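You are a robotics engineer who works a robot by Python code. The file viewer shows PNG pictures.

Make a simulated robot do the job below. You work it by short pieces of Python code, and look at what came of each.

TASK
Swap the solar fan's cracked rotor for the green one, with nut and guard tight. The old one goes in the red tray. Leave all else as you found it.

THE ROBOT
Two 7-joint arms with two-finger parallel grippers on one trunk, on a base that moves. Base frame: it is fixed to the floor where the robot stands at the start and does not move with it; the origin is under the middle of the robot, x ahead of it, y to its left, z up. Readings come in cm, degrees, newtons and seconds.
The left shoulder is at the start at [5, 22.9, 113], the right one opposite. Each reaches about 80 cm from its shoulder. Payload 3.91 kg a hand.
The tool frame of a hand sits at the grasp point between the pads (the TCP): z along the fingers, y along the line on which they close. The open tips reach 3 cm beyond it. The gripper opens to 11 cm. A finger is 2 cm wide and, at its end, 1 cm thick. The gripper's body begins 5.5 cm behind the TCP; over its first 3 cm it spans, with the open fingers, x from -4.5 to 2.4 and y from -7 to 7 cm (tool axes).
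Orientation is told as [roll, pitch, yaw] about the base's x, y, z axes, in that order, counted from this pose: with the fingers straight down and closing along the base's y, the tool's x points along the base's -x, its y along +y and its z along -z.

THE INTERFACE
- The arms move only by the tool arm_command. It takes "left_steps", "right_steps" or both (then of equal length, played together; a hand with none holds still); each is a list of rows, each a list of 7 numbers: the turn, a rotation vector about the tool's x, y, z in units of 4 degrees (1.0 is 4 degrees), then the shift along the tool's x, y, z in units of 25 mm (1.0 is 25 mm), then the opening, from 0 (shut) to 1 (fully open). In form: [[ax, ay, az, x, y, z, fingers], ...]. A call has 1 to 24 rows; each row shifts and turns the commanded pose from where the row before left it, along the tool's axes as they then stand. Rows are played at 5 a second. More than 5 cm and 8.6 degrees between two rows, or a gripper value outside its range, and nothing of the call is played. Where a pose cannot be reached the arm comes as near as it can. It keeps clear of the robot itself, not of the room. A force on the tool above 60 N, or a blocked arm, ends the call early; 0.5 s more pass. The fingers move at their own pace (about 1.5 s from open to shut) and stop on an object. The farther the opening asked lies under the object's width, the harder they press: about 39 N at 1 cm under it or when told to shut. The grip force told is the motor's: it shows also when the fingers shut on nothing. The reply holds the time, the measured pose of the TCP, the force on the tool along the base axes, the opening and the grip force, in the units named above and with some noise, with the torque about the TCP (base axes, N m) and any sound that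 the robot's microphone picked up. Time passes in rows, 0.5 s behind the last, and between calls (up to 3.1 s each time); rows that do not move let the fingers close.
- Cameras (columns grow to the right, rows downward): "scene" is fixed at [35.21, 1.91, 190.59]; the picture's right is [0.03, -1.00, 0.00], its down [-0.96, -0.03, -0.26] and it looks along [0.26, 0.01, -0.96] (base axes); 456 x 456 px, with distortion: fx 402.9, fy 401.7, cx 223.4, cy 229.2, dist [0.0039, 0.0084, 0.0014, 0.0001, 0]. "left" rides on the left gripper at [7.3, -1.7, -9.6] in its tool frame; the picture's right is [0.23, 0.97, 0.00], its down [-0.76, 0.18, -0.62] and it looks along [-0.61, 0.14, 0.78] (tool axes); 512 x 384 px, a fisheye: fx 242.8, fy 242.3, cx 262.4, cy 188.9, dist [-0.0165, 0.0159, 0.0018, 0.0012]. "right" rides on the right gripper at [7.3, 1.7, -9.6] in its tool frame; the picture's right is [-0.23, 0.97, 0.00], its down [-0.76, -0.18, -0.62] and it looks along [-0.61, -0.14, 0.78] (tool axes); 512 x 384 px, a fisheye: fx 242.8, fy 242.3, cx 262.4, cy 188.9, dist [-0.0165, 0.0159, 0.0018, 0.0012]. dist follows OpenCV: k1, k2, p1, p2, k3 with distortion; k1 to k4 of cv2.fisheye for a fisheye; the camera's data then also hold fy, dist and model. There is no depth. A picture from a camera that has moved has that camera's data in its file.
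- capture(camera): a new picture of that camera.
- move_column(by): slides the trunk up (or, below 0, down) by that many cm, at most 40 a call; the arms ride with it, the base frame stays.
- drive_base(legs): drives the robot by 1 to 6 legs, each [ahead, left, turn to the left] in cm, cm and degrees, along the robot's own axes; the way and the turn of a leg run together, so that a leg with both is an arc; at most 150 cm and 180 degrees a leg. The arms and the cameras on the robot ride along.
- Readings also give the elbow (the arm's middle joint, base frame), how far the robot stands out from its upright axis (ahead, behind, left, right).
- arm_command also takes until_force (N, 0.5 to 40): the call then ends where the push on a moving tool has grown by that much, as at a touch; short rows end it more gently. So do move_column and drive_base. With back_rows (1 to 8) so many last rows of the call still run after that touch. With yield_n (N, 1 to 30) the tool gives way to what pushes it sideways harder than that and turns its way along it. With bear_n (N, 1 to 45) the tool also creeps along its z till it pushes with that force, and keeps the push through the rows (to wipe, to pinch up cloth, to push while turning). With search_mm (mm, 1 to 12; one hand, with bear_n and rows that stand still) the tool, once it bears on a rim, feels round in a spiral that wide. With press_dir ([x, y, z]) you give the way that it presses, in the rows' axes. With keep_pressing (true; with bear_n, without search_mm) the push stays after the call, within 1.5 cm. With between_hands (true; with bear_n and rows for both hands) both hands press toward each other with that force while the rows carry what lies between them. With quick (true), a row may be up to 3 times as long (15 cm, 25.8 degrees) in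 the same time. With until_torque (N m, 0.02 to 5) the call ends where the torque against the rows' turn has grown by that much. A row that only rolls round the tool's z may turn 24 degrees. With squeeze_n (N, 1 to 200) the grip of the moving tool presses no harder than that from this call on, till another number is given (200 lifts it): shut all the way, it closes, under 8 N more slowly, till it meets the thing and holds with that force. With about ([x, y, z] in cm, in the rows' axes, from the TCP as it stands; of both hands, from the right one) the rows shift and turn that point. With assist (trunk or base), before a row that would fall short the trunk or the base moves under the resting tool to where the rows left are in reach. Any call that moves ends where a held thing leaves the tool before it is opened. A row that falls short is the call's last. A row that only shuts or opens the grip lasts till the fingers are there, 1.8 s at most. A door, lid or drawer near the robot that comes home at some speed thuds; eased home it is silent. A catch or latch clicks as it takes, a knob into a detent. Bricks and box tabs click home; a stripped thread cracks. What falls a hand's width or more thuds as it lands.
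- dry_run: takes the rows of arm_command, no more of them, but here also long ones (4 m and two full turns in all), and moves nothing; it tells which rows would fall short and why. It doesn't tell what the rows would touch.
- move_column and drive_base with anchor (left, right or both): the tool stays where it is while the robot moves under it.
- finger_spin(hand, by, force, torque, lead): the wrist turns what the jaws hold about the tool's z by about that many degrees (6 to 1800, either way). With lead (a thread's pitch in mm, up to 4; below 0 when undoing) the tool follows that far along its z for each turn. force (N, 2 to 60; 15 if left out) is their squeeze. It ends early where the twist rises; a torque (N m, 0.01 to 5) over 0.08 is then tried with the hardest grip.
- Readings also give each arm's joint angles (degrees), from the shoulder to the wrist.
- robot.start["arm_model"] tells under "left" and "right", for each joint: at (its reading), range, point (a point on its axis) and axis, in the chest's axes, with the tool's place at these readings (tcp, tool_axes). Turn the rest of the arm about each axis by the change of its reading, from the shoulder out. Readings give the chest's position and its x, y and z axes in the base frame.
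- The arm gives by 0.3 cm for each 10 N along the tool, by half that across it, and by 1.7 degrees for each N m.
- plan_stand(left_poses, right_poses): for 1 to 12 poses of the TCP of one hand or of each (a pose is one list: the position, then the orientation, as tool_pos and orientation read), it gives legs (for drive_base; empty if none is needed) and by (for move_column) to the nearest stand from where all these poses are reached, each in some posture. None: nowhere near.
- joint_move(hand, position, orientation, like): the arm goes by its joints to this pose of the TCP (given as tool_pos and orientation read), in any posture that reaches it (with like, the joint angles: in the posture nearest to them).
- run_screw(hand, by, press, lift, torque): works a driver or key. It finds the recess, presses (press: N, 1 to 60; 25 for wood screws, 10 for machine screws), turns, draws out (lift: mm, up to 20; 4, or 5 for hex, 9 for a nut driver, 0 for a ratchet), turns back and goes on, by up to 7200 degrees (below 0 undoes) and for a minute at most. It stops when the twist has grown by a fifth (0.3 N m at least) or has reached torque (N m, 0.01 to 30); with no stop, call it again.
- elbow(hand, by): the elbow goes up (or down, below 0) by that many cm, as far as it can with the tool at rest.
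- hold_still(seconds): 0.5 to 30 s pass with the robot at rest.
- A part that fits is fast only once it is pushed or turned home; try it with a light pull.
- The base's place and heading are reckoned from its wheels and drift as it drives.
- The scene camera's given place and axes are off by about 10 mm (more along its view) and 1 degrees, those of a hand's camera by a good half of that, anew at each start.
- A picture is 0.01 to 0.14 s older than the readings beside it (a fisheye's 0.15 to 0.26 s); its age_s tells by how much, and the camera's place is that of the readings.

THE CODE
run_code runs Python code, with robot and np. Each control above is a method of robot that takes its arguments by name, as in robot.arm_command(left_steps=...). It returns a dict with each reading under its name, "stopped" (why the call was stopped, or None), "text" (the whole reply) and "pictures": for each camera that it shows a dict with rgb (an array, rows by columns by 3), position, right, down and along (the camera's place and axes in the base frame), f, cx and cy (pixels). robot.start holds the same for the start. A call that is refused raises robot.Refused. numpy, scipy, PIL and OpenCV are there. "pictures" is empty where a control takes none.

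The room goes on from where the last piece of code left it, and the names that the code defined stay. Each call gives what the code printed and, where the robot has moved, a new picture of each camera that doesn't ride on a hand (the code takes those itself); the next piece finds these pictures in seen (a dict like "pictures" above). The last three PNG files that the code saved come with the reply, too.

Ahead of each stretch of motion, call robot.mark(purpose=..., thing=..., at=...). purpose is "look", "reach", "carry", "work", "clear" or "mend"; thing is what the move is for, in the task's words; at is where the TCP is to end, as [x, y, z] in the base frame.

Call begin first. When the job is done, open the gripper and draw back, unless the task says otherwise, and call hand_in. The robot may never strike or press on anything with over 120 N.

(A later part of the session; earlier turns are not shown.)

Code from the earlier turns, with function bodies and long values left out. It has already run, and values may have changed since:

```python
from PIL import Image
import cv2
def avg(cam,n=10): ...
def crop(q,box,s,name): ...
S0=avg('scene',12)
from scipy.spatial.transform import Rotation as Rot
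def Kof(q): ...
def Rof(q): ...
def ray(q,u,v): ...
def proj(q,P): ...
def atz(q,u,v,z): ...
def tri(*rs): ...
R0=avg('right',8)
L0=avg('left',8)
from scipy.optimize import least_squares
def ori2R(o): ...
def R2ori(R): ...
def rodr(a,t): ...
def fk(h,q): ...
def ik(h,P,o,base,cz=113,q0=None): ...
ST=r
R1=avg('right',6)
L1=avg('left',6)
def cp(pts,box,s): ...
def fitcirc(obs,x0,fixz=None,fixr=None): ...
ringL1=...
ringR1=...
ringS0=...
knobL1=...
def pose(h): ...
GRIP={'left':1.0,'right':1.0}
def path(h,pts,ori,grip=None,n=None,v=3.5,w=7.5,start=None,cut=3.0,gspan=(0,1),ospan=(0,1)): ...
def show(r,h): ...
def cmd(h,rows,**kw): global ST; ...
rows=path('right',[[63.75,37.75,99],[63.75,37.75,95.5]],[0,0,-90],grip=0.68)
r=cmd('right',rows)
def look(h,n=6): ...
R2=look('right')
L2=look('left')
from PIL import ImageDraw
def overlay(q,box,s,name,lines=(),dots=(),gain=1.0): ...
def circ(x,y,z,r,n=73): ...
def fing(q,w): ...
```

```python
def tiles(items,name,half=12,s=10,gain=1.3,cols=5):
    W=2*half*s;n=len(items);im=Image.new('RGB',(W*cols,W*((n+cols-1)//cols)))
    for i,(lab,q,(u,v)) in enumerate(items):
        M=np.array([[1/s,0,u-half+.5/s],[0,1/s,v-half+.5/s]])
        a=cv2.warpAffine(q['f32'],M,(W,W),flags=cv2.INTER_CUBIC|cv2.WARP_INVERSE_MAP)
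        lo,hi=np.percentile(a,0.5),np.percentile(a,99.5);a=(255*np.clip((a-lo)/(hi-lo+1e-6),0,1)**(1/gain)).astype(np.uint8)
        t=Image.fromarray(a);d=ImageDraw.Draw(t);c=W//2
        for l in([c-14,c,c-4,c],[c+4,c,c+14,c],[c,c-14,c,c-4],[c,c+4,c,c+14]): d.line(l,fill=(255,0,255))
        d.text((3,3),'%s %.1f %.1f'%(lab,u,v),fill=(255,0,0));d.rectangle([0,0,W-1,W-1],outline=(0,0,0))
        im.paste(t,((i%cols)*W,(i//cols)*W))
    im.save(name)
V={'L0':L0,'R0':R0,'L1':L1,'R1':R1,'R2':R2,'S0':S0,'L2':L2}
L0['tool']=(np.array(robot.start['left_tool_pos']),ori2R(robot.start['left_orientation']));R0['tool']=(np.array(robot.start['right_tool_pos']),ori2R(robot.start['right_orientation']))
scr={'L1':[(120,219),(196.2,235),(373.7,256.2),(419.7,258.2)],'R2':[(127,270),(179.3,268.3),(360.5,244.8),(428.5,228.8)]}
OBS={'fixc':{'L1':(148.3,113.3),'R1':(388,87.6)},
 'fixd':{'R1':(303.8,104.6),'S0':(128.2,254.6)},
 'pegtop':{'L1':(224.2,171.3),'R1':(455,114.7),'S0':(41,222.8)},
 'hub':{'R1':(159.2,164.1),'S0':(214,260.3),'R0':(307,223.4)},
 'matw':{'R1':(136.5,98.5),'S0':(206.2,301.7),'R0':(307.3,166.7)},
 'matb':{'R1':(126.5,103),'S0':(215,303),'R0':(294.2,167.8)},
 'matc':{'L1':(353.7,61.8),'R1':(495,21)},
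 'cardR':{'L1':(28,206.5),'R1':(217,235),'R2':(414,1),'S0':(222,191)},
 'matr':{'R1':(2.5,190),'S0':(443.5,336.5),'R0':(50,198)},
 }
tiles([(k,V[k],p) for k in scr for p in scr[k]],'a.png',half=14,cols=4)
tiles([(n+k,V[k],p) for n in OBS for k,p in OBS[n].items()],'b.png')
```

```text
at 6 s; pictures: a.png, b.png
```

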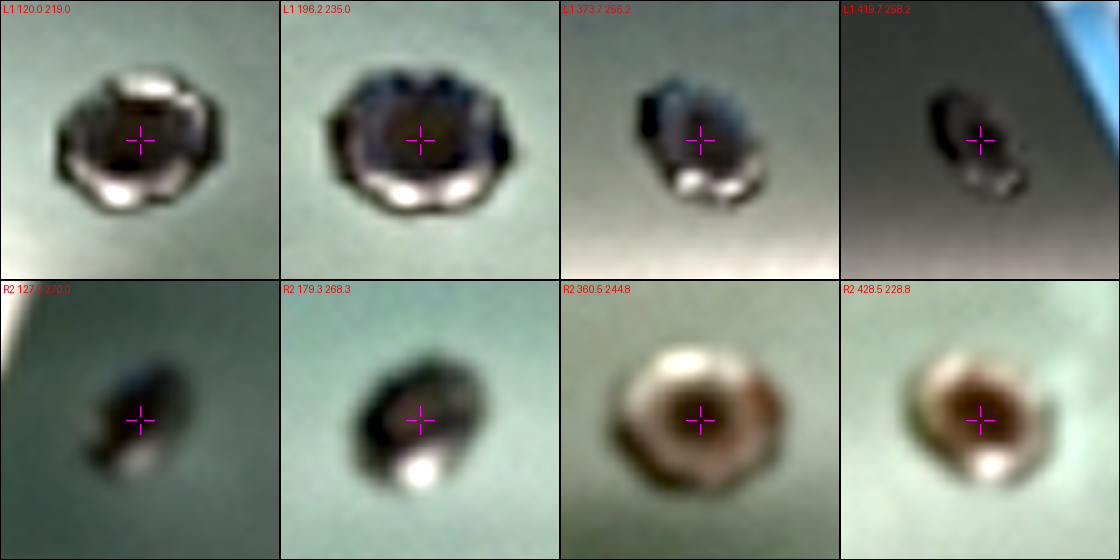

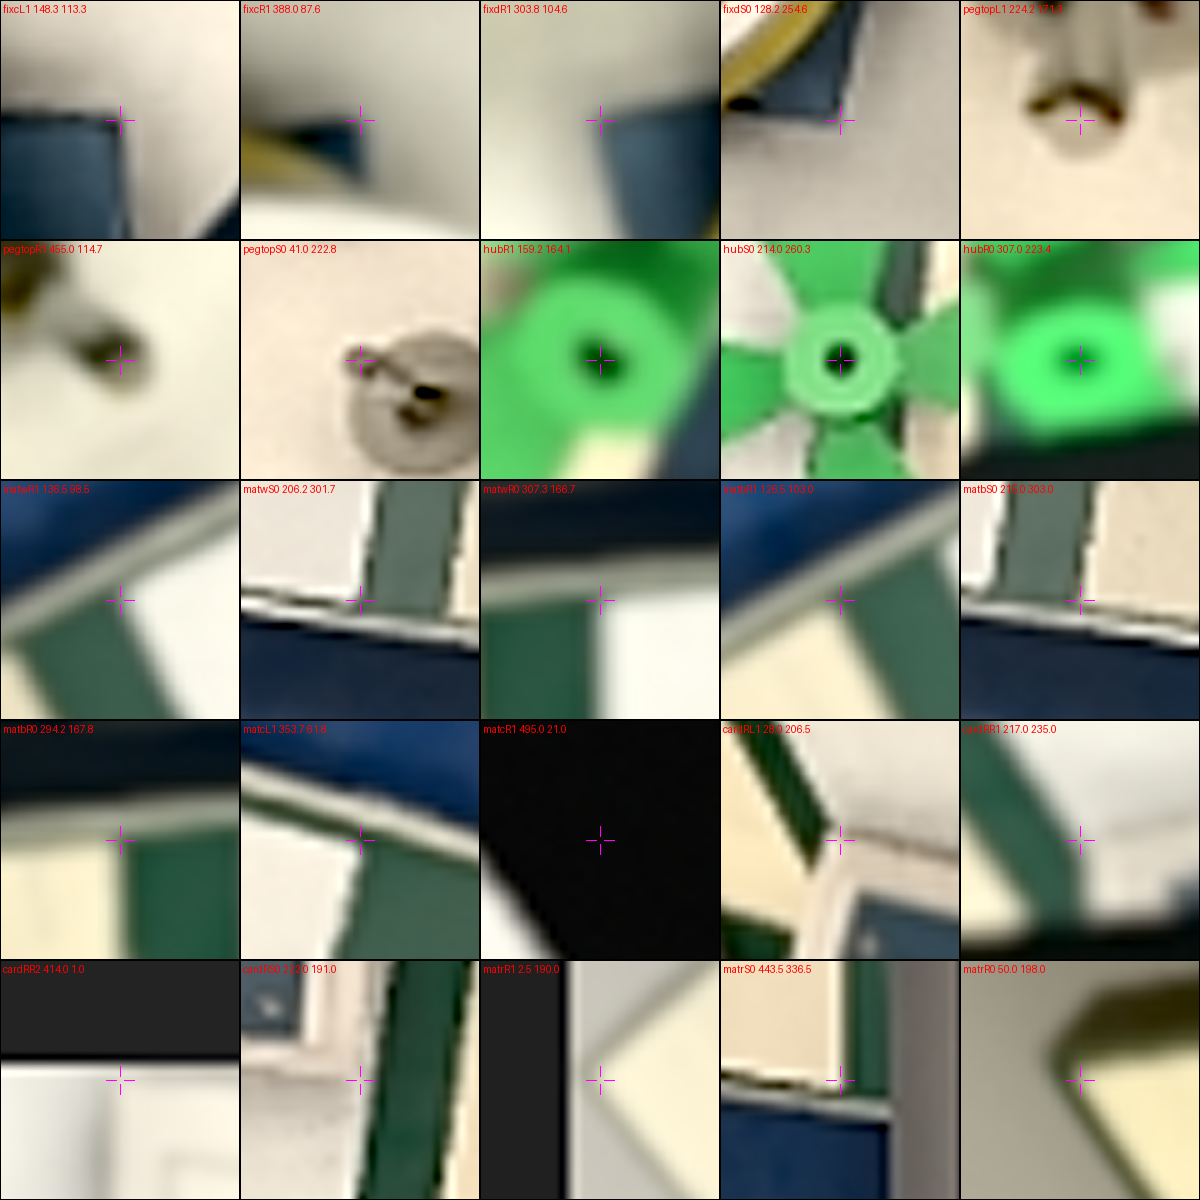

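```python
OBS={'fixc':{'L1':(148.5,112.6),'R1':(388,87.6)},
 'fixd':{'R1':(303.5,104.4),'S0':(128.2,255.2)},
 'pegtop':{'L1':(224.2,171.8),'R1':(455,115.2),'S0':(41,222.8)},
 'hub':{'R1':(159.2,164.1),'S0':(214,260.3),'R0':(307,223.4)},
 'matw':{'R1':(136.2,98.0),'S0':(206.5,301.6),'R0':(307.5,166.5)},
 'matb':{'R1':(126.0,103.5),'S0':(214.8,303),'R0':(294.5,167.6)},
 'cardR':{'L1':(27.5,205.7),'R1':(216.8,235.2),'R2':(413.3,1),'S0':(221.7,190.8)},
 'matr':{'R1':(2.2,189.8),'S0':(443.7,337.3),'R0':(49,196.5)}}
SCR={'left':[(119.9,219.1),(196.2,235),(374,256.4),(419.8,258.4)],'right':[(127,270.1),(179.3,268.5),(360.4,244.7),(428.6,228.7)]}
TIP=[('right',7.46,-1,1,cp([(243,713)],(160,10),5)[0]),('right',7.46,-1,-1,cp([(288,826)],(160,10),5)[0]),('right',7.46,1,1,cp([(860,592)],(160,10),5)[0])]
for (sy,sx),p in zip([(-1,1),(-1,-1),(1,1),(1,-1)],cp([(240,263),(289,364),(1035,110),(1039,228)],(130,100),4.5)): TIP.append(('right',11,sy,sx,p))
for (sy,sx),p in zip([(-1,1),(-1,-1),(1,1),(1,-1)],cp([(354,86),(346,210),(1137,248),(1089,349)],(100,100),4.5)): TIP.append(('left',11,sy,sx,p))
ringR2=cp([(570,44),(420,65),(280,135),(160,260),(90,400),(75,520),(100,660),(140,740),(330,890),(440,938),(560,952),(720,925),(860,850),(1020,690),(1058,540),(1045,400),(700,62),(830,118),(940,215)],(160,10),5)
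CIRC={'ring':([63.8,37.7,87.3,8.2],{'L1':ringL1,'R1':ringR1,'R2':ringR2,'S0':ringS0}),
 'mid':([63.8,37.7,88,4.7],{'R2':cp([(580,281),(470,299),(345,388),(283,490),(270,570),(292,680),(370,776),(480,825),(600,833),(720,797),(810,725),(878,540),(860,450),(815,385),(700,302)],(160,10),5),
   'R1':cp([(690,405),(800,432),(870,500),(900,580),(500,465),(440,520),(385,610),(360,720),(380,825),(440,892),(540,920),(640,910)],(295,75),8),
   'L1':cp([(330,466),(260,485),(215,540),(203,630),(215,710),(400,480),(470,515),(570,605),(630,680)],(20,95),8)}),
 'knob':([63.8,37.7,90,2.2],{'L1':knobL1,'R2':cp([(423,650),(445,715),(500,765),(580,783),(660,762),(720,705),(738,635),(715,570),(580,520),(445,580)],(160,10),5)})}
NOM={}
for h,q in (('left',L0),('right',R0)):
    sg=1 if h=='left' else -1
    Rn=np.array([[0.228*sg,0.9737,0],[-0.7613,0.1778*sg,-0.6237],[-0.607,0.1425*sg,0.7816]]).T
    U,_,Vt=np.linalg.svd(Rn);NOM[h]=(np.array([7.33,-1.72*sg,-9.55]),U@Vt)
HAND={k:('left' if k[0]=='L' else 'right' if k[0]=='R' else 'scene') for k in V}
for k in ('L0','L1','L2','R0','R1','R2'):
    p,R=V[k]['tool'];print(k,R.T@(V[k]['position']-p),np.degrees(Rot.from_matrix(NOM[HAND[k]][1].T@R.T@Rof(V[k])).as_rotvec()))
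def mk(q,p,R):
    q=dict(q);q['position']=p;q['right'],q['down'],q['along']=R.T;return q
rv=lambda d:Rot.from_rotvec(np.radians(d)).as_matrix()
def camtool(h,c): return NOM[h][0]+c[:3],rv(c[3:])@NOM[h][1]
def view(q,h,C,dp=None):
    if h=='scene': return mk(q,q['position']+C['scene'][:3],rv(C['scene'][3:])@Rof(q))
    pc,Rc=camtool(h,C[h]);p,R=q['tool']
    if dp is not None: p=p+dp[:3];R=rv(dp[3:])@R
    return mk(q,p+R@pc,R@Rc)
def circres(q,c,ps):
    P=proj(q,circ(*c,n=181));ps=np.array(ps);d=ps[:,None]-P[None,:-1];i=np.argmin((d**2).sum(2),1)
    t=P[(i+1)%180]-P[(i-1)%180];t/=np.linalg.norm(t,axis=1)[:,None];e=ps-P[i];return e[:,0]*t[:,1]-e[:,1]*t[:,0]
def bundle(init=None,verbose=True):
    X={'left':np.zeros(6),'right':np.zeros(6),'scene':np.zeros(6),'drift':np.zeros(3),'tip':np.array([1.,-1,3]),'scr':np.array([2.4,-6.3,2.3,4.6]),'ax':np.array([63.8,37.7])}
    used=sorted({k for n in OBS for k in OBS[n]}|{k for n in CIRC for k in CIRC[n][1]})
    for n in OBS: X['p'+n]=tri(*[ray(V[k],*p) for k,p in OBS[n].items()])[0]
    for n in CIRC: X['c'+n]=np.array(CIRC[n][0][2:],float)
    for k in used:
        if k[0]!='S': X['v'+k]=np.zeros(6)
    if init: X.update({k:v for k,v in init.items() if k in X})
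    keys=list(X);ix=np.cumsum([0]+[len(X[k]) for k in keys]);un=lambda x:{k:x[ix[i]:ix[i+1]] for i,k in enumerate(keys)}
    def f(x,det=False):
        C=un(x);W={};out={}
        for k in used:
            h={'L':'left','R':'right','S':'scene'}[k[0]];q=view(V[k],h,C,C.get('v'+k))
            if k in('L0','R0'):
                Rd=rv([0,0,C['drift'][2]]);q=mk(q,Rd@q['position']+[*C['drift'][:2],0],Rd@Rof(q))
            W[k]=q
        out['prior']=np.r_[C['left']/[.4,.4,.4,.5,.5,.5],C['right']/[.4,.4,.4,.5,.5,.5],C['scene']/[1,1,1.5,1,1,1],C['drift']/.5,(C['tip']-[1,-1,3])/.1,(C['tip'][0]+C['tip'][1])/.02,(C['scr']-[2.4,-6.3,2.3,4.6])/[.5,1,2,2]]
        out['vp']=np.concatenate([C['v'+k]/[.05,.05,.05,.07,.07,.07] for k in used if k[0]!='S'])
        T={h:mk(L0,*camtool(h,C[h])) for h in('left','right')}
        out['tip']=np.concatenate([(proj(T[h],[C['tip'][0 if sx>0 else 1],sy*w/2,C['tip'][2]])[0]-p)/.5 for h,w,sy,sx,p in TIP])
        s=C['scr'];out['scr']=np.concatenate([(proj(T[h],[[s[0],y,s[1]] for y in(-s[3],-s[2],s[2],s[3])])-SCR[h]).ravel()/.5 for h in SCR])
        for n in OBS: out[n]=np.concatenate([(proj(W[k],C['p'+n])[0]-p)/.5 for k,p in OBS[n].items()])
        for n in CIRC:
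            for k,ps in CIRC[n][1].items(): out[n+k]=circres(W[k],[*C['ax'],*C['c'+n]],ps)/.8
        return (out,W) if det else np.concatenate(list(out.values()))
    s=least_squares(f,np.concatenate([X[k] for k in keys]),loss='soft_l1',f_scale=1.5,max_nfev=30)
    C=un(s.x);sd=un(np.sqrt(np.diag(np.linalg.inv(s.jac.T@s.jac))));out,W=f(s.x,True)
    if verbose:
        for k in keys:
            if k[0]!='v': print(k,C[k],'+-',sd[k])
        print({k:round(float(np.sqrt(np.mean(v**2))),2) for k,v in out.items()})
    return C,W
C,W=bundle()
```

```text
L0 [ 7.3  -1.76 -9.41] [-0.04  0.03  0.04]
L1 [ 7.28 -1.7  -9.46] [-0.02 -0.09  0.14]
L2 [ 7.28 -1.7  -9.46] [-0.01 -0.09  0.13]
R0 [ 7.3   1.8  -9.44] [ 0.01 -0.15 -0.09]
R1 [ 7.35  1.71 -9.55] [-0.07 -0.06 -0.1 ]
R2 [ 7.17  1.68 -9.47] [ 0.01  0.1  -0.  ]
left [-0.51 -0.25 -0.27 -0.5   0.25  0.  ] +- [0.05 0.04 0.1  0.12 0.22 0.12]
right [-0.01 -0.61 -0.06  0.13 -0.38 -0.37] +- [0.05 0.03 0.1  0.09 0.2  0.12]
scene [-0.46  1.19  1.66 -0.43 -0.42  0.49] +- [0.86 0.85 0.74 0.45 0.44 0.17]
drift [-0.4  -0.29 -0.18] +- [0.26 0.31 0.24]
tip [ 0.92 -0.92  3.02] +- [0.02 0.02 0.1 ]
scr [ 2.23 -6.1   2.48  4.52] +- [0.08 0.11 0.04 0.06]
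ax [64.06 37.28] +- [0.05 0.05]
pfixc [59.33 44.84 77.9 ] +- [0.11 0.08 0.19]
pfixd [58.27 31.03 76.74] +- [0.28 0.11 0.77]
ppegtop [65.45 55.24 82.05] +- [0.13 0.07 0.2 ]
phub [57.    5.75 80.  ] +- [0.16 0.24 0.34]
pmatw [45.56  7.44 77.08] +- [0.12 0.22 0.37]
pmatb [45.31  5.12 77.05] +- [0.13 0.24 0.37]
pcardR [79.5   4.28 77.02] +- [0.4  0.34 0.46]
pmatr [ 38.72 -58.89  76.46] +- [0.26 1.05 0.53]
cring [87.18  8.22] +- [0.13 0.03]
cmid [87.92  4.82] +- [0.13 0.02]
cknob [90.12  2.21] +- [0.13 0.02]
{'prior': 0.68, 'vp': 0.46, 'tip': 0.76, 'scr': 0.28, 'fixc': 0.66, 'fixd': 0.49, 'pegtop': 0.52, 'hub': 0.3, 'matw': 0.32, 'matb': 0.24, 'cardR': 171.5, 'matr': 0.17, 'ringL1': 0.78, 'ringR1': 0.74, 'ringR2': 1.11, 'ringS0': 0.5, 'midR2': 0.9, 'midR1': 0.81, 'midL1': 0.58, 'knobL1': 0.92, 'knobR2': 1.31}
at 6 s; pictures: none, as the robot has not moved
```

```python
del OBS['cardR']['R2']
C,W=bundle(C,verbose=False);print(C['ax'],C['cknob'],C['left'],C['right'])
AX=C['ax'].copy()
robot.mark(purpose='reach',thing='guard',at=[AX[0],AX[1],91.75])
rows=path('right',[[AX[0],AX[1],93.5],[AX[0],AX[1],91.75]],[0,0,-90],grip=0.55,n=5)
r=cmd('right',rows,until_force=6)
if not r['stopped']:
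    r=cmd('right',[[0,0,0,0,0,0,0.0]]*3,squeeze_n=20)
R3=look('right');L3=look('left')
crop(R3,(100,0,450,280),3.5,'a.png');crop(L3,(0,60,256,300),4,'b.png')
```

```text
[64.03 37.29] [90.13  2.21] [-0.53 -0.19 -0.28 -0.36  0.34  0.15] [-0.05 -0.65 -0.08  0.05 -0.22 -0.49]
t 8.8 stopped: stopped in row 5 (right hand): the force on the tool changed by as much as was asked; the commanded pose now lies on the row's line, as far along as the tool got
right pos [64.05, 37.23, 91.81] ori [0.0, -0.1, -90.2] F [-1.0, -0.3, 1.1] T [0.0, -0.03, -0.01] w 5.97 gf 0.2 q [88.9, -13.4, -92.7, 72.4, -90.3, 87.5, -14.2] el [54.57, 8.74, 112.18]
  | right joints allow a turn about the tool's z of: [180.0, -150.0]
  | chest position: [22.93, 28.58, 112.89]
  | stopped in row 5 (right hand): the force on the tool changed by as much as was asked; the commanded pose now lies on the row's line, as far along as the tool got
at 9 s; pictures: scene, a.png, b.png
```

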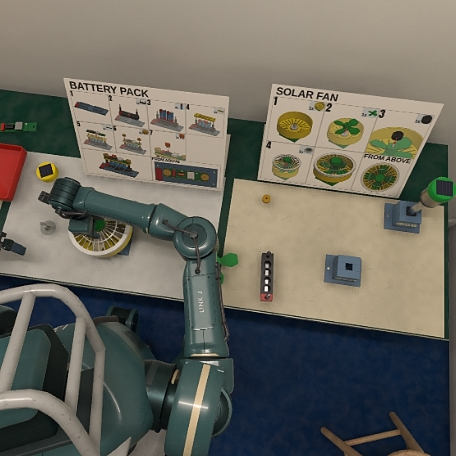

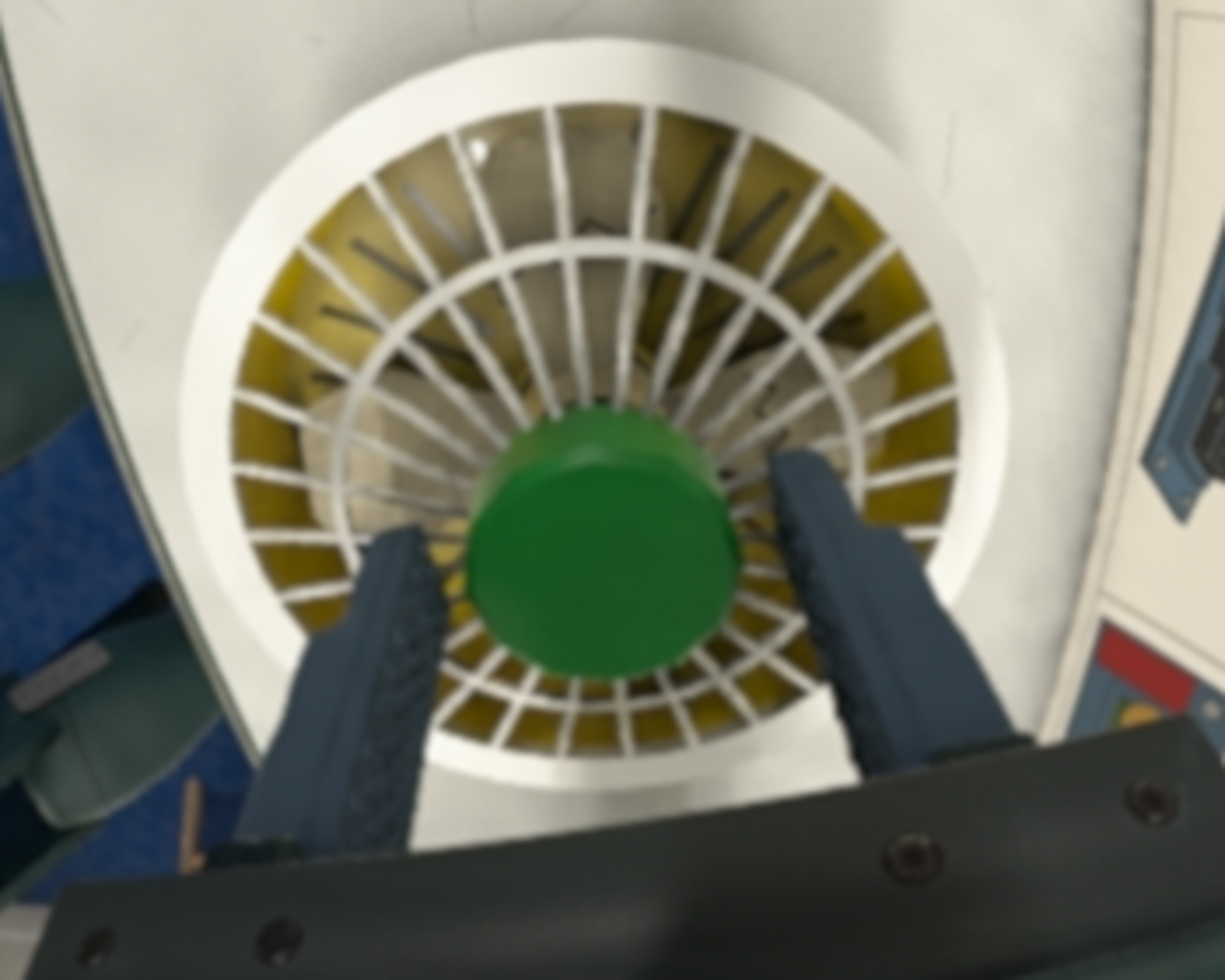

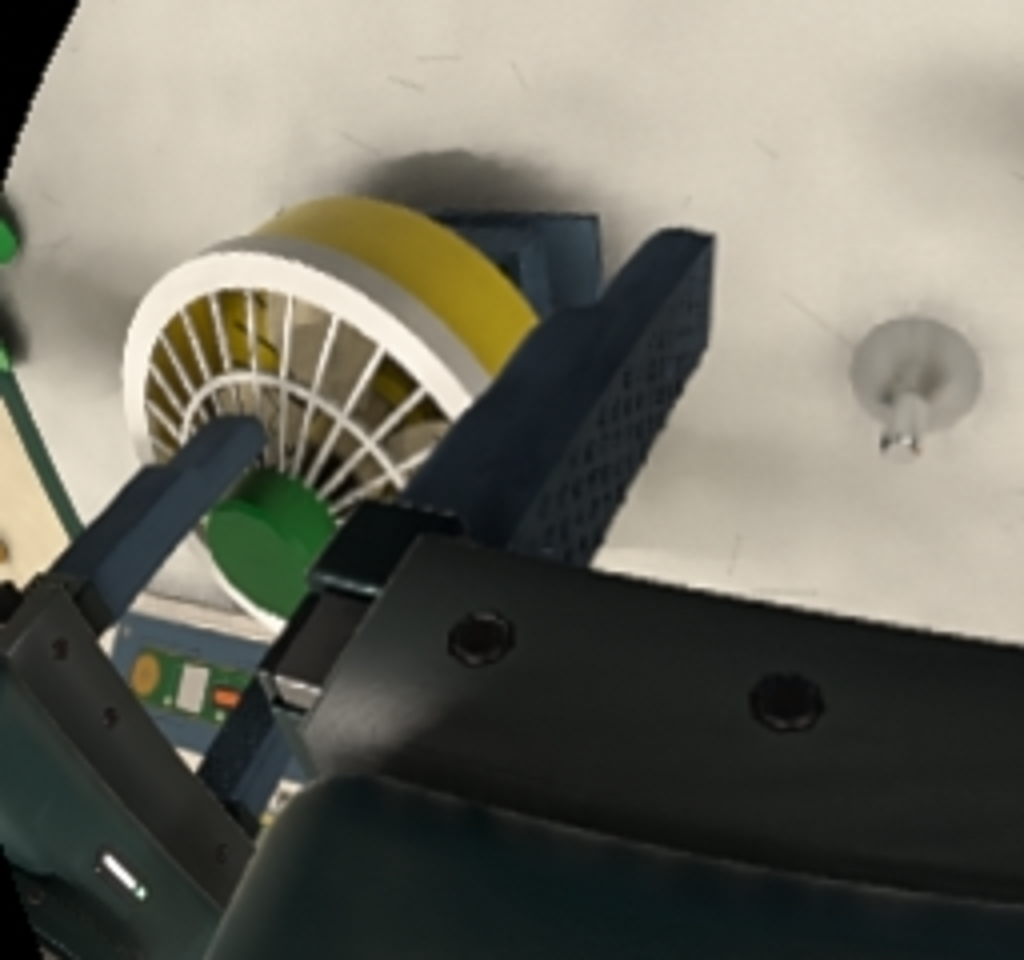

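```python
robot.mark(purpose='reach',thing='guard',at=[AX[0],AX[1],91.95])
r=cmd('right',[[0,0,0,0.02,0,-0.06,0.45],[0,0,0,0,0,0,0.0],[0,0,0,0,0,0,0.0],[0,0,0,0,0,0,0.0]])
R4=look('right')
q=view(R4,'right',C)
overlay(q,(130,0,410,250),4.5,'a.png',fing(q,r['right_grip_width'])+[circ(*AX,*C['cring']),circ(*AX,*C['cknob']),circ(*AX,*C['cmid'])],gain=1.4)
```

```text
t 10.1 stopped: None
right pos [64.01, 37.27, 91.95] ori [-0.1, -0.1, -90.2] F [0.6, -0.6, 2.7] T [0.01, 0.02, 0.01] w 4.39 gf 38.9 q [89.1, -13.4, -92.5, 72.4, -90.2, 87.6, -14.3] el [54.63, 9.11, 112.39]
  | right joints allow a turn about the tool's z of: [180.0, -150.0]
  | chest position: [22.92, 28.57, 112.89]
at 10 s; pictures: scene, a.png
```

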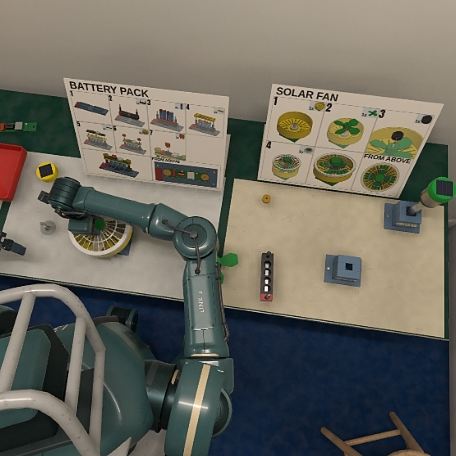

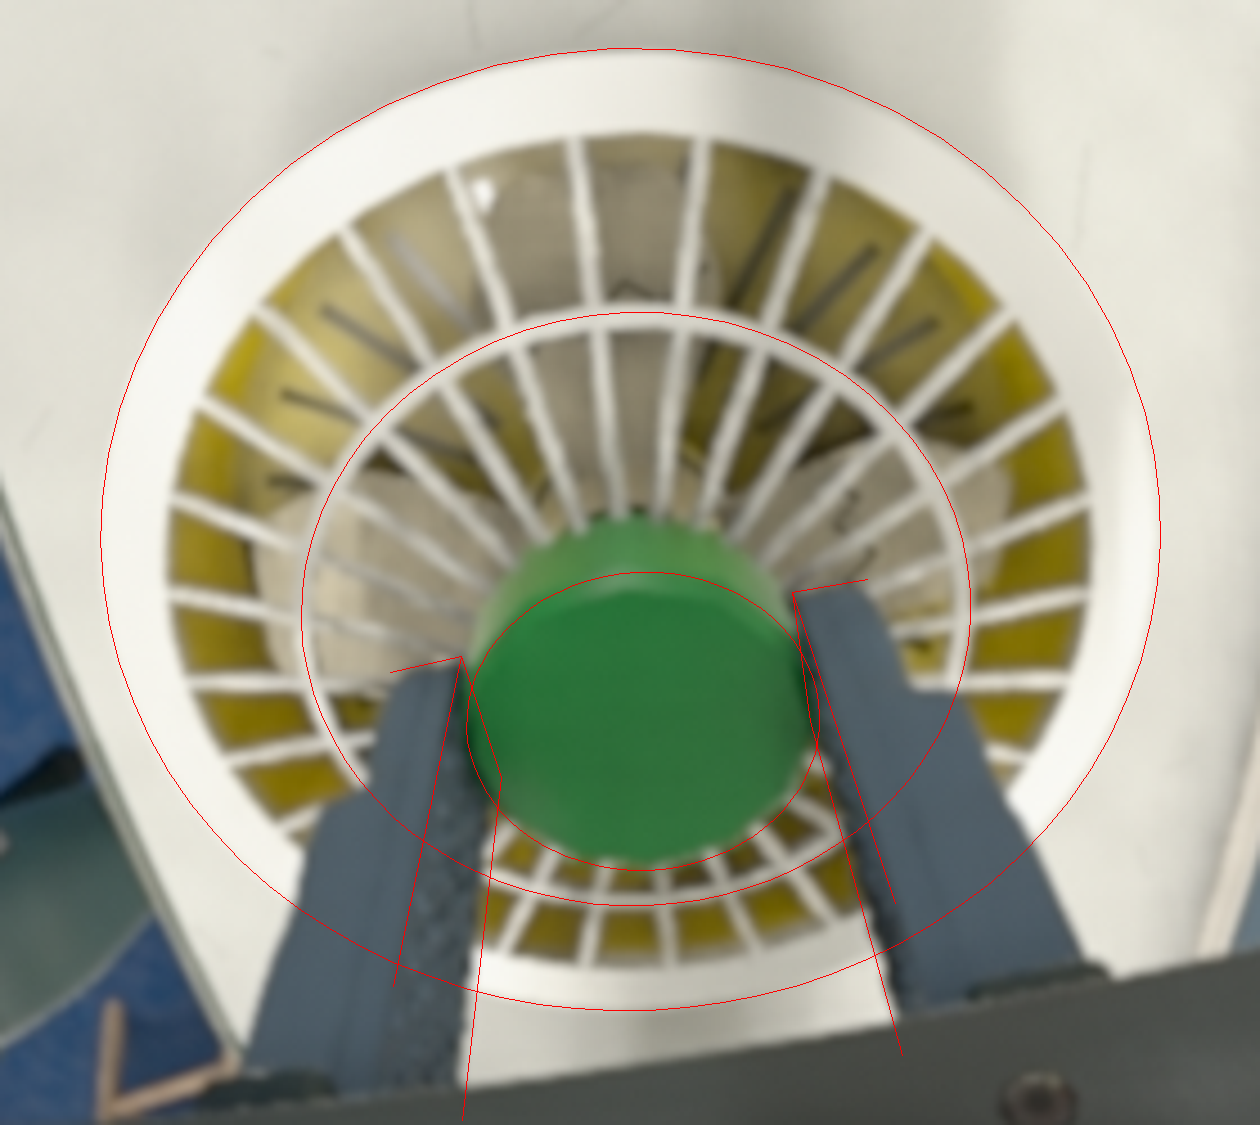

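```python
robot.mark(purpose='work',thing='guard',at=[AX[0],AX[1],92.0])
r=cmd('right',[[0,0,-1.5,0,0,-0.004,0.0]]*10,until_torque=1.0)
R5=look('right');L5=look('left')
q=view(R5,'right',C)
overlay(q,(130,0,410,250),4.5,'a.png',[circ(*AX,*C['cring'])],gain=1.4);crop(L5,(0,60,256,300),4,'b.png')
```

```text
t 12.9 stopped: None
right pos [64.23, 37.29, 92.01] ori [0.1, -0.1, -30.0] F [3.0, 0.7, 2.9] T [-0.02, 0.04, -0.09] w 4.39 gf 39.0 q [89.4, -13.5, -92.6, 72.1, -89.9, 87.4, -74.7] el [54.53, 8.94, 112.45]
  | right joints allow a turn about the tool's z of: [240.0, -90.0]
  | chest position: [22.94, 28.58, 112.89]
at 13 s; pictures: scene, a.png, b.png
```

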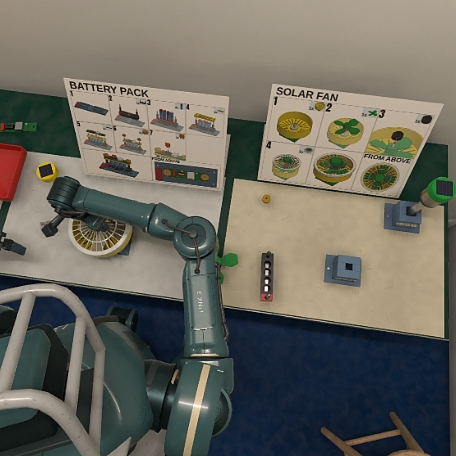

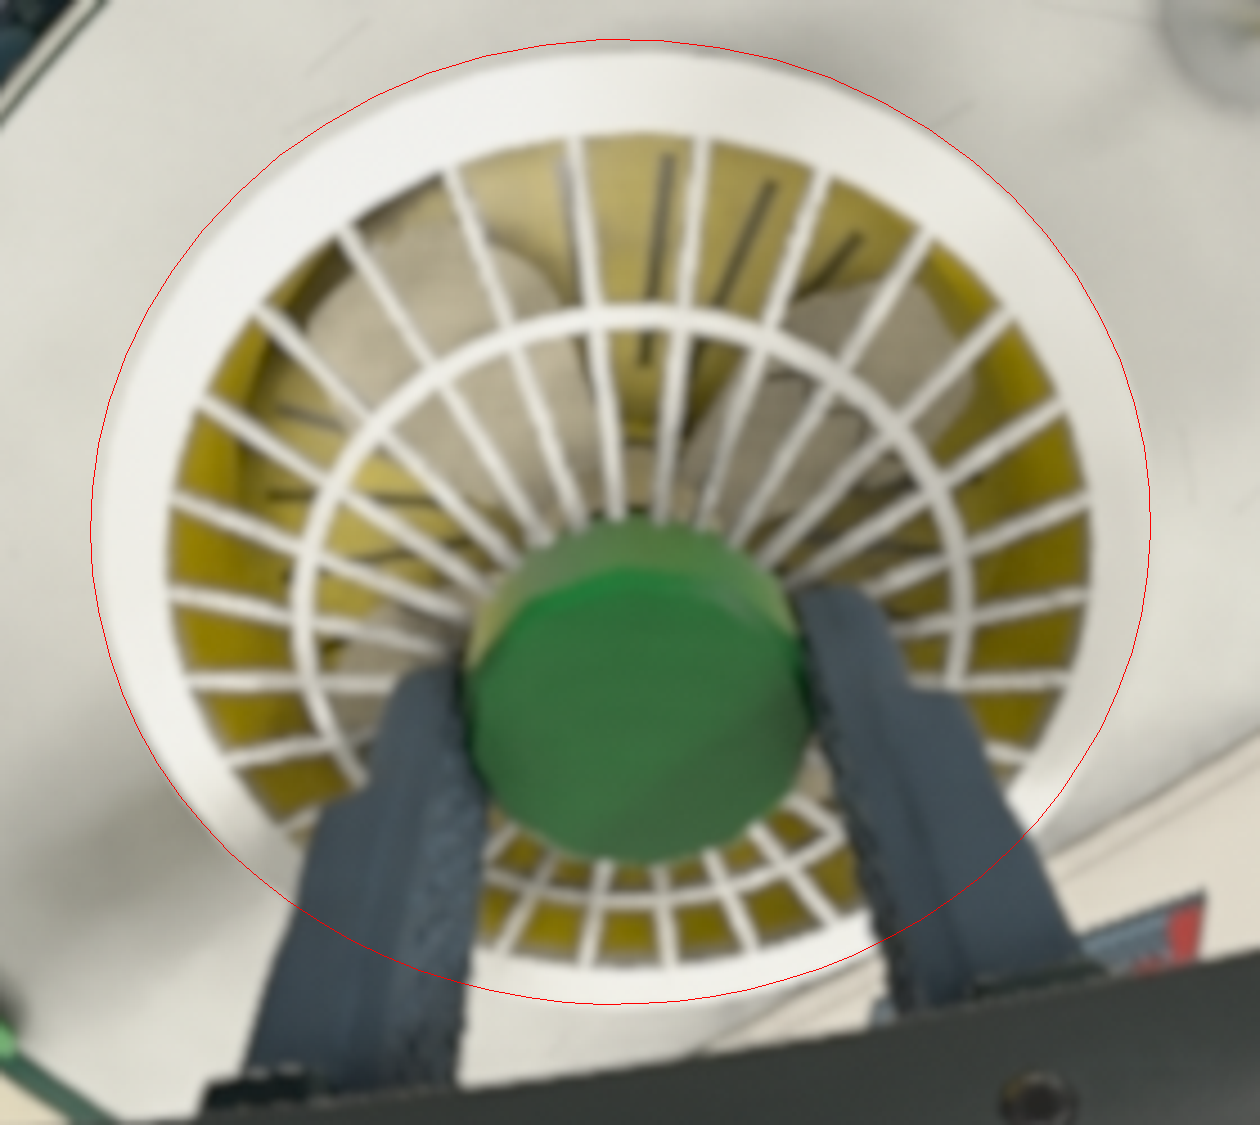

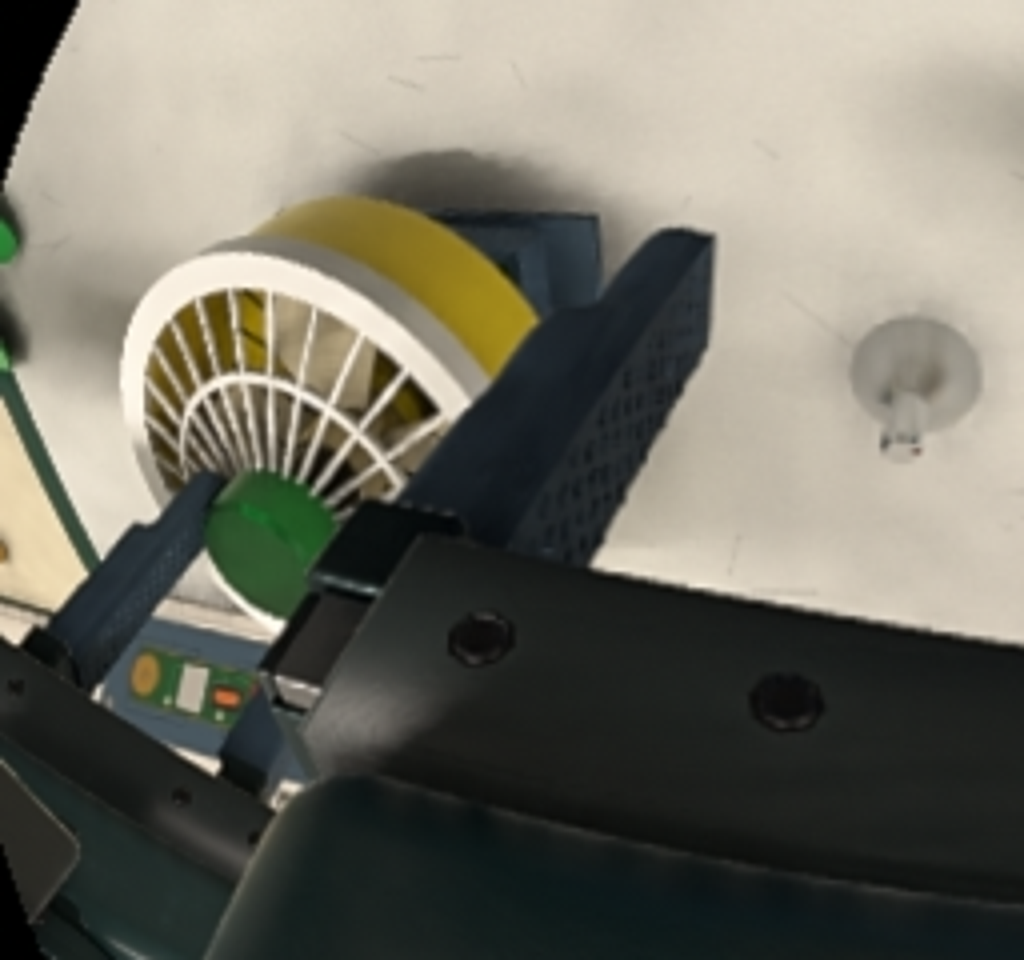

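```python
robot.mark(purpose='work',thing='guard',at=[AX[0],AX[1],92.6])
r=robot.finger_spin(hand='right',by=-900,force=25,lead=-3);ST=r;show(r,'right')
R6=look('right');L6=look('left')
q=view(R6,'right',C)
overlay(q,(130,0,410,250),4.5,'a.png',[circ(*AX,*C['cring'])],gain=1.4);crop(L6,(0,60,256,300),4,'b.png')
```

```text
t 23.9 stopped: it has come off its thread and is still held
right pos [64.12, 37.45, 92.97] ori [0.2, 0.1, 39.9] F [-1.1, -0.9, 0.3] T [0.0, 0.01, 0.03] w 4.45 gf 22.6 q [90.6, -13.8, -92.6, 71.8, -88.4, 87.6, -144.7] el [54.72, 9.21, 112.98]
  | chest position: [22.93, 28.58, 112.89]
  | fingers rolled: -250.0
  | strokes: 2
  | stopped: it has come off its thread and is still held
at 24 s; pictures: scene, a.png, b.png
```

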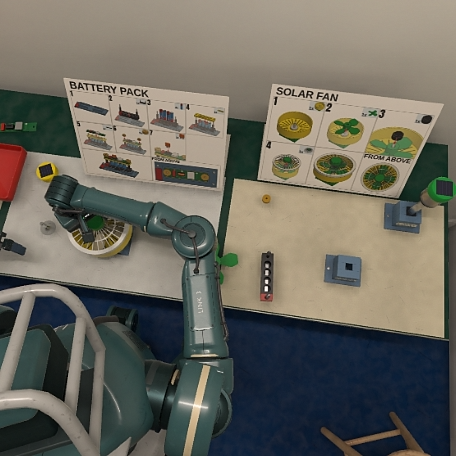

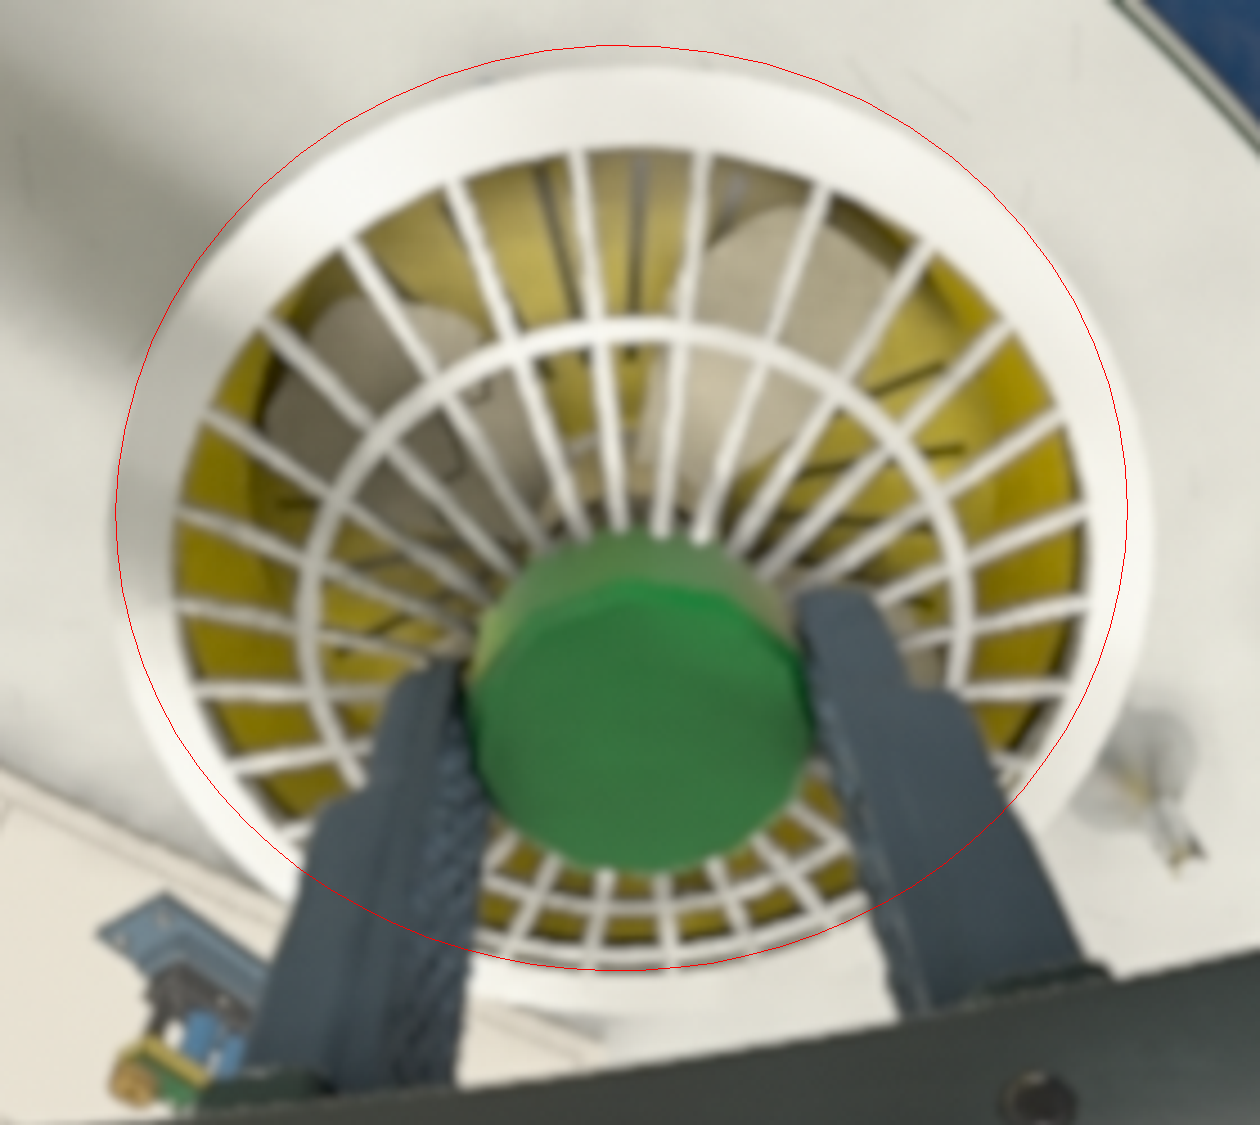

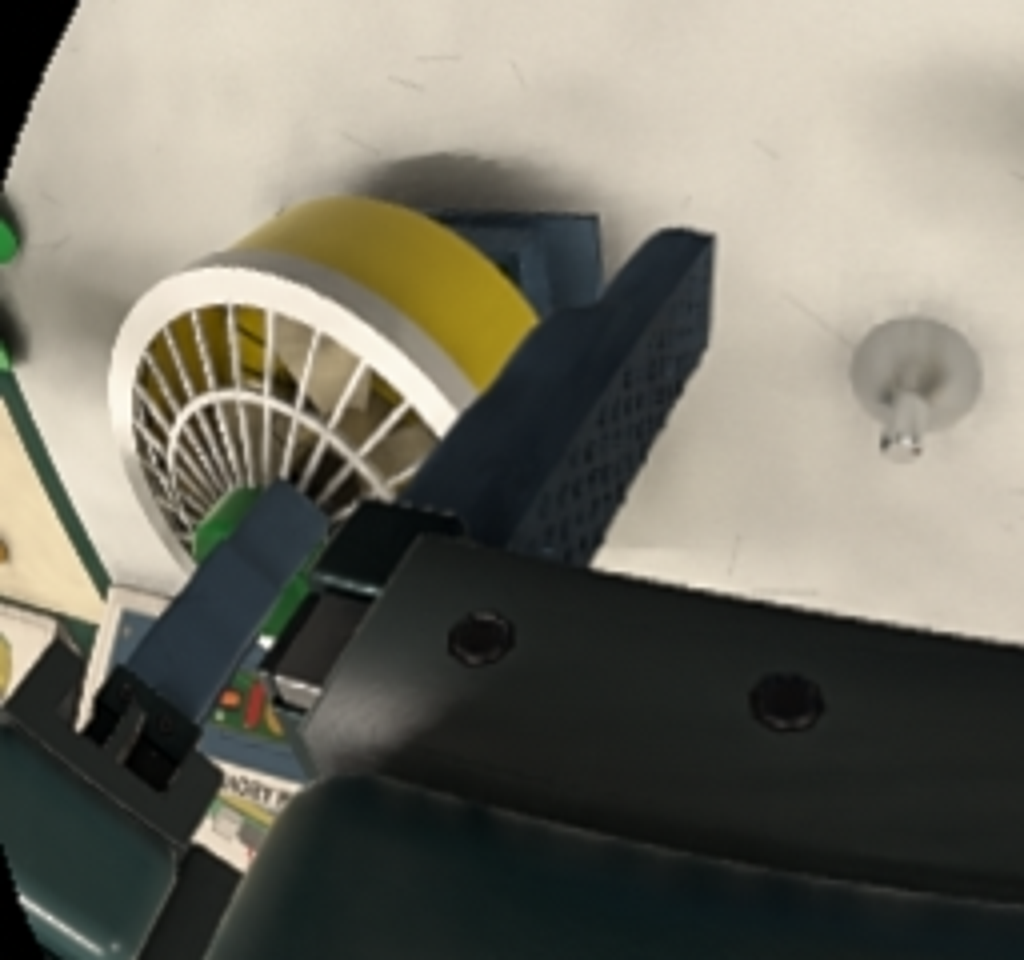

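```python
GUARD_OFF=(np.array(ST['right_tool_pos']),list(ST['right_orientation']))
GRIP['right']=0.0
AX=np.array([64.08,37.37])
rr=path('right',[[64.12,37.45,99],[52,-20,99]],[0,0,-50],n=22,ospan=(0.08,1))
rl=path('left',[[AX[0],AX[1],96],[AX[0],AX[1],92.5]],[0,0,-90],grip=0.42,n=14)
rl=[[0,0,0,0,0,0,1.0]]*10+rl;rr=rr+[[0,0,0,0,0,0,0.0]]*2
print(np.abs(np.array(rr)).max(0),np.abs(np.array(rl)).max(0))
print(robot.dry_run(left_steps=rl,right_steps=rr)['text'])
```

```text
[0.   0.   1.19 0.93 1.24 0.99 0.  ] [0.   0.   1.59 0.84 0.66 0.65 1.  ]
every row is in reach
at 24 s; pictures: scene
```

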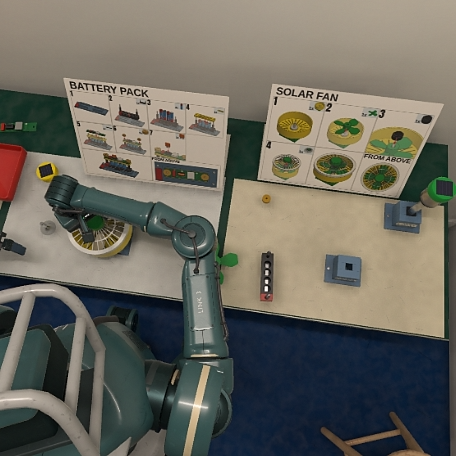

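```python
robot.mark(purpose='carry',thing='guard',at=[52,-20,99])
rr=path('right',[[64.12,37.45,99],[52,-20,99]],[0,0,-50],n=20,ospan=(0.08,1))
r=cmd('right',rr)
L7=look('left',10);S2=avg('scene',10);R7=look('right')
crop(L7,(20,95,170,225),8,'a.png');crop(S2,(50,180,150,280),10,'b.png');crop(R7,(0,0,512,384),2,'c.png')
```

```text
t 28.3 stopped: None
right pos [52.14, -20.16, 98.76] ori [-0.1, -0.1, -49.9] F [0.7, -0.4, -0.4] T [0.0, -0.03, 0.01] w 4.45 gf 38.1 q [93.2, 84.7, -83.9, 109.8, -86.7, 98.6, -115.0] el [22.87, -25.51, 113.06]
  | right joints allow a turn about the tool's z of: [280.0, -50.0]
  | chest position: [22.94, 28.66, 112.7]
at 28 s; pictures: scene, a.png, b.png, c.png
```

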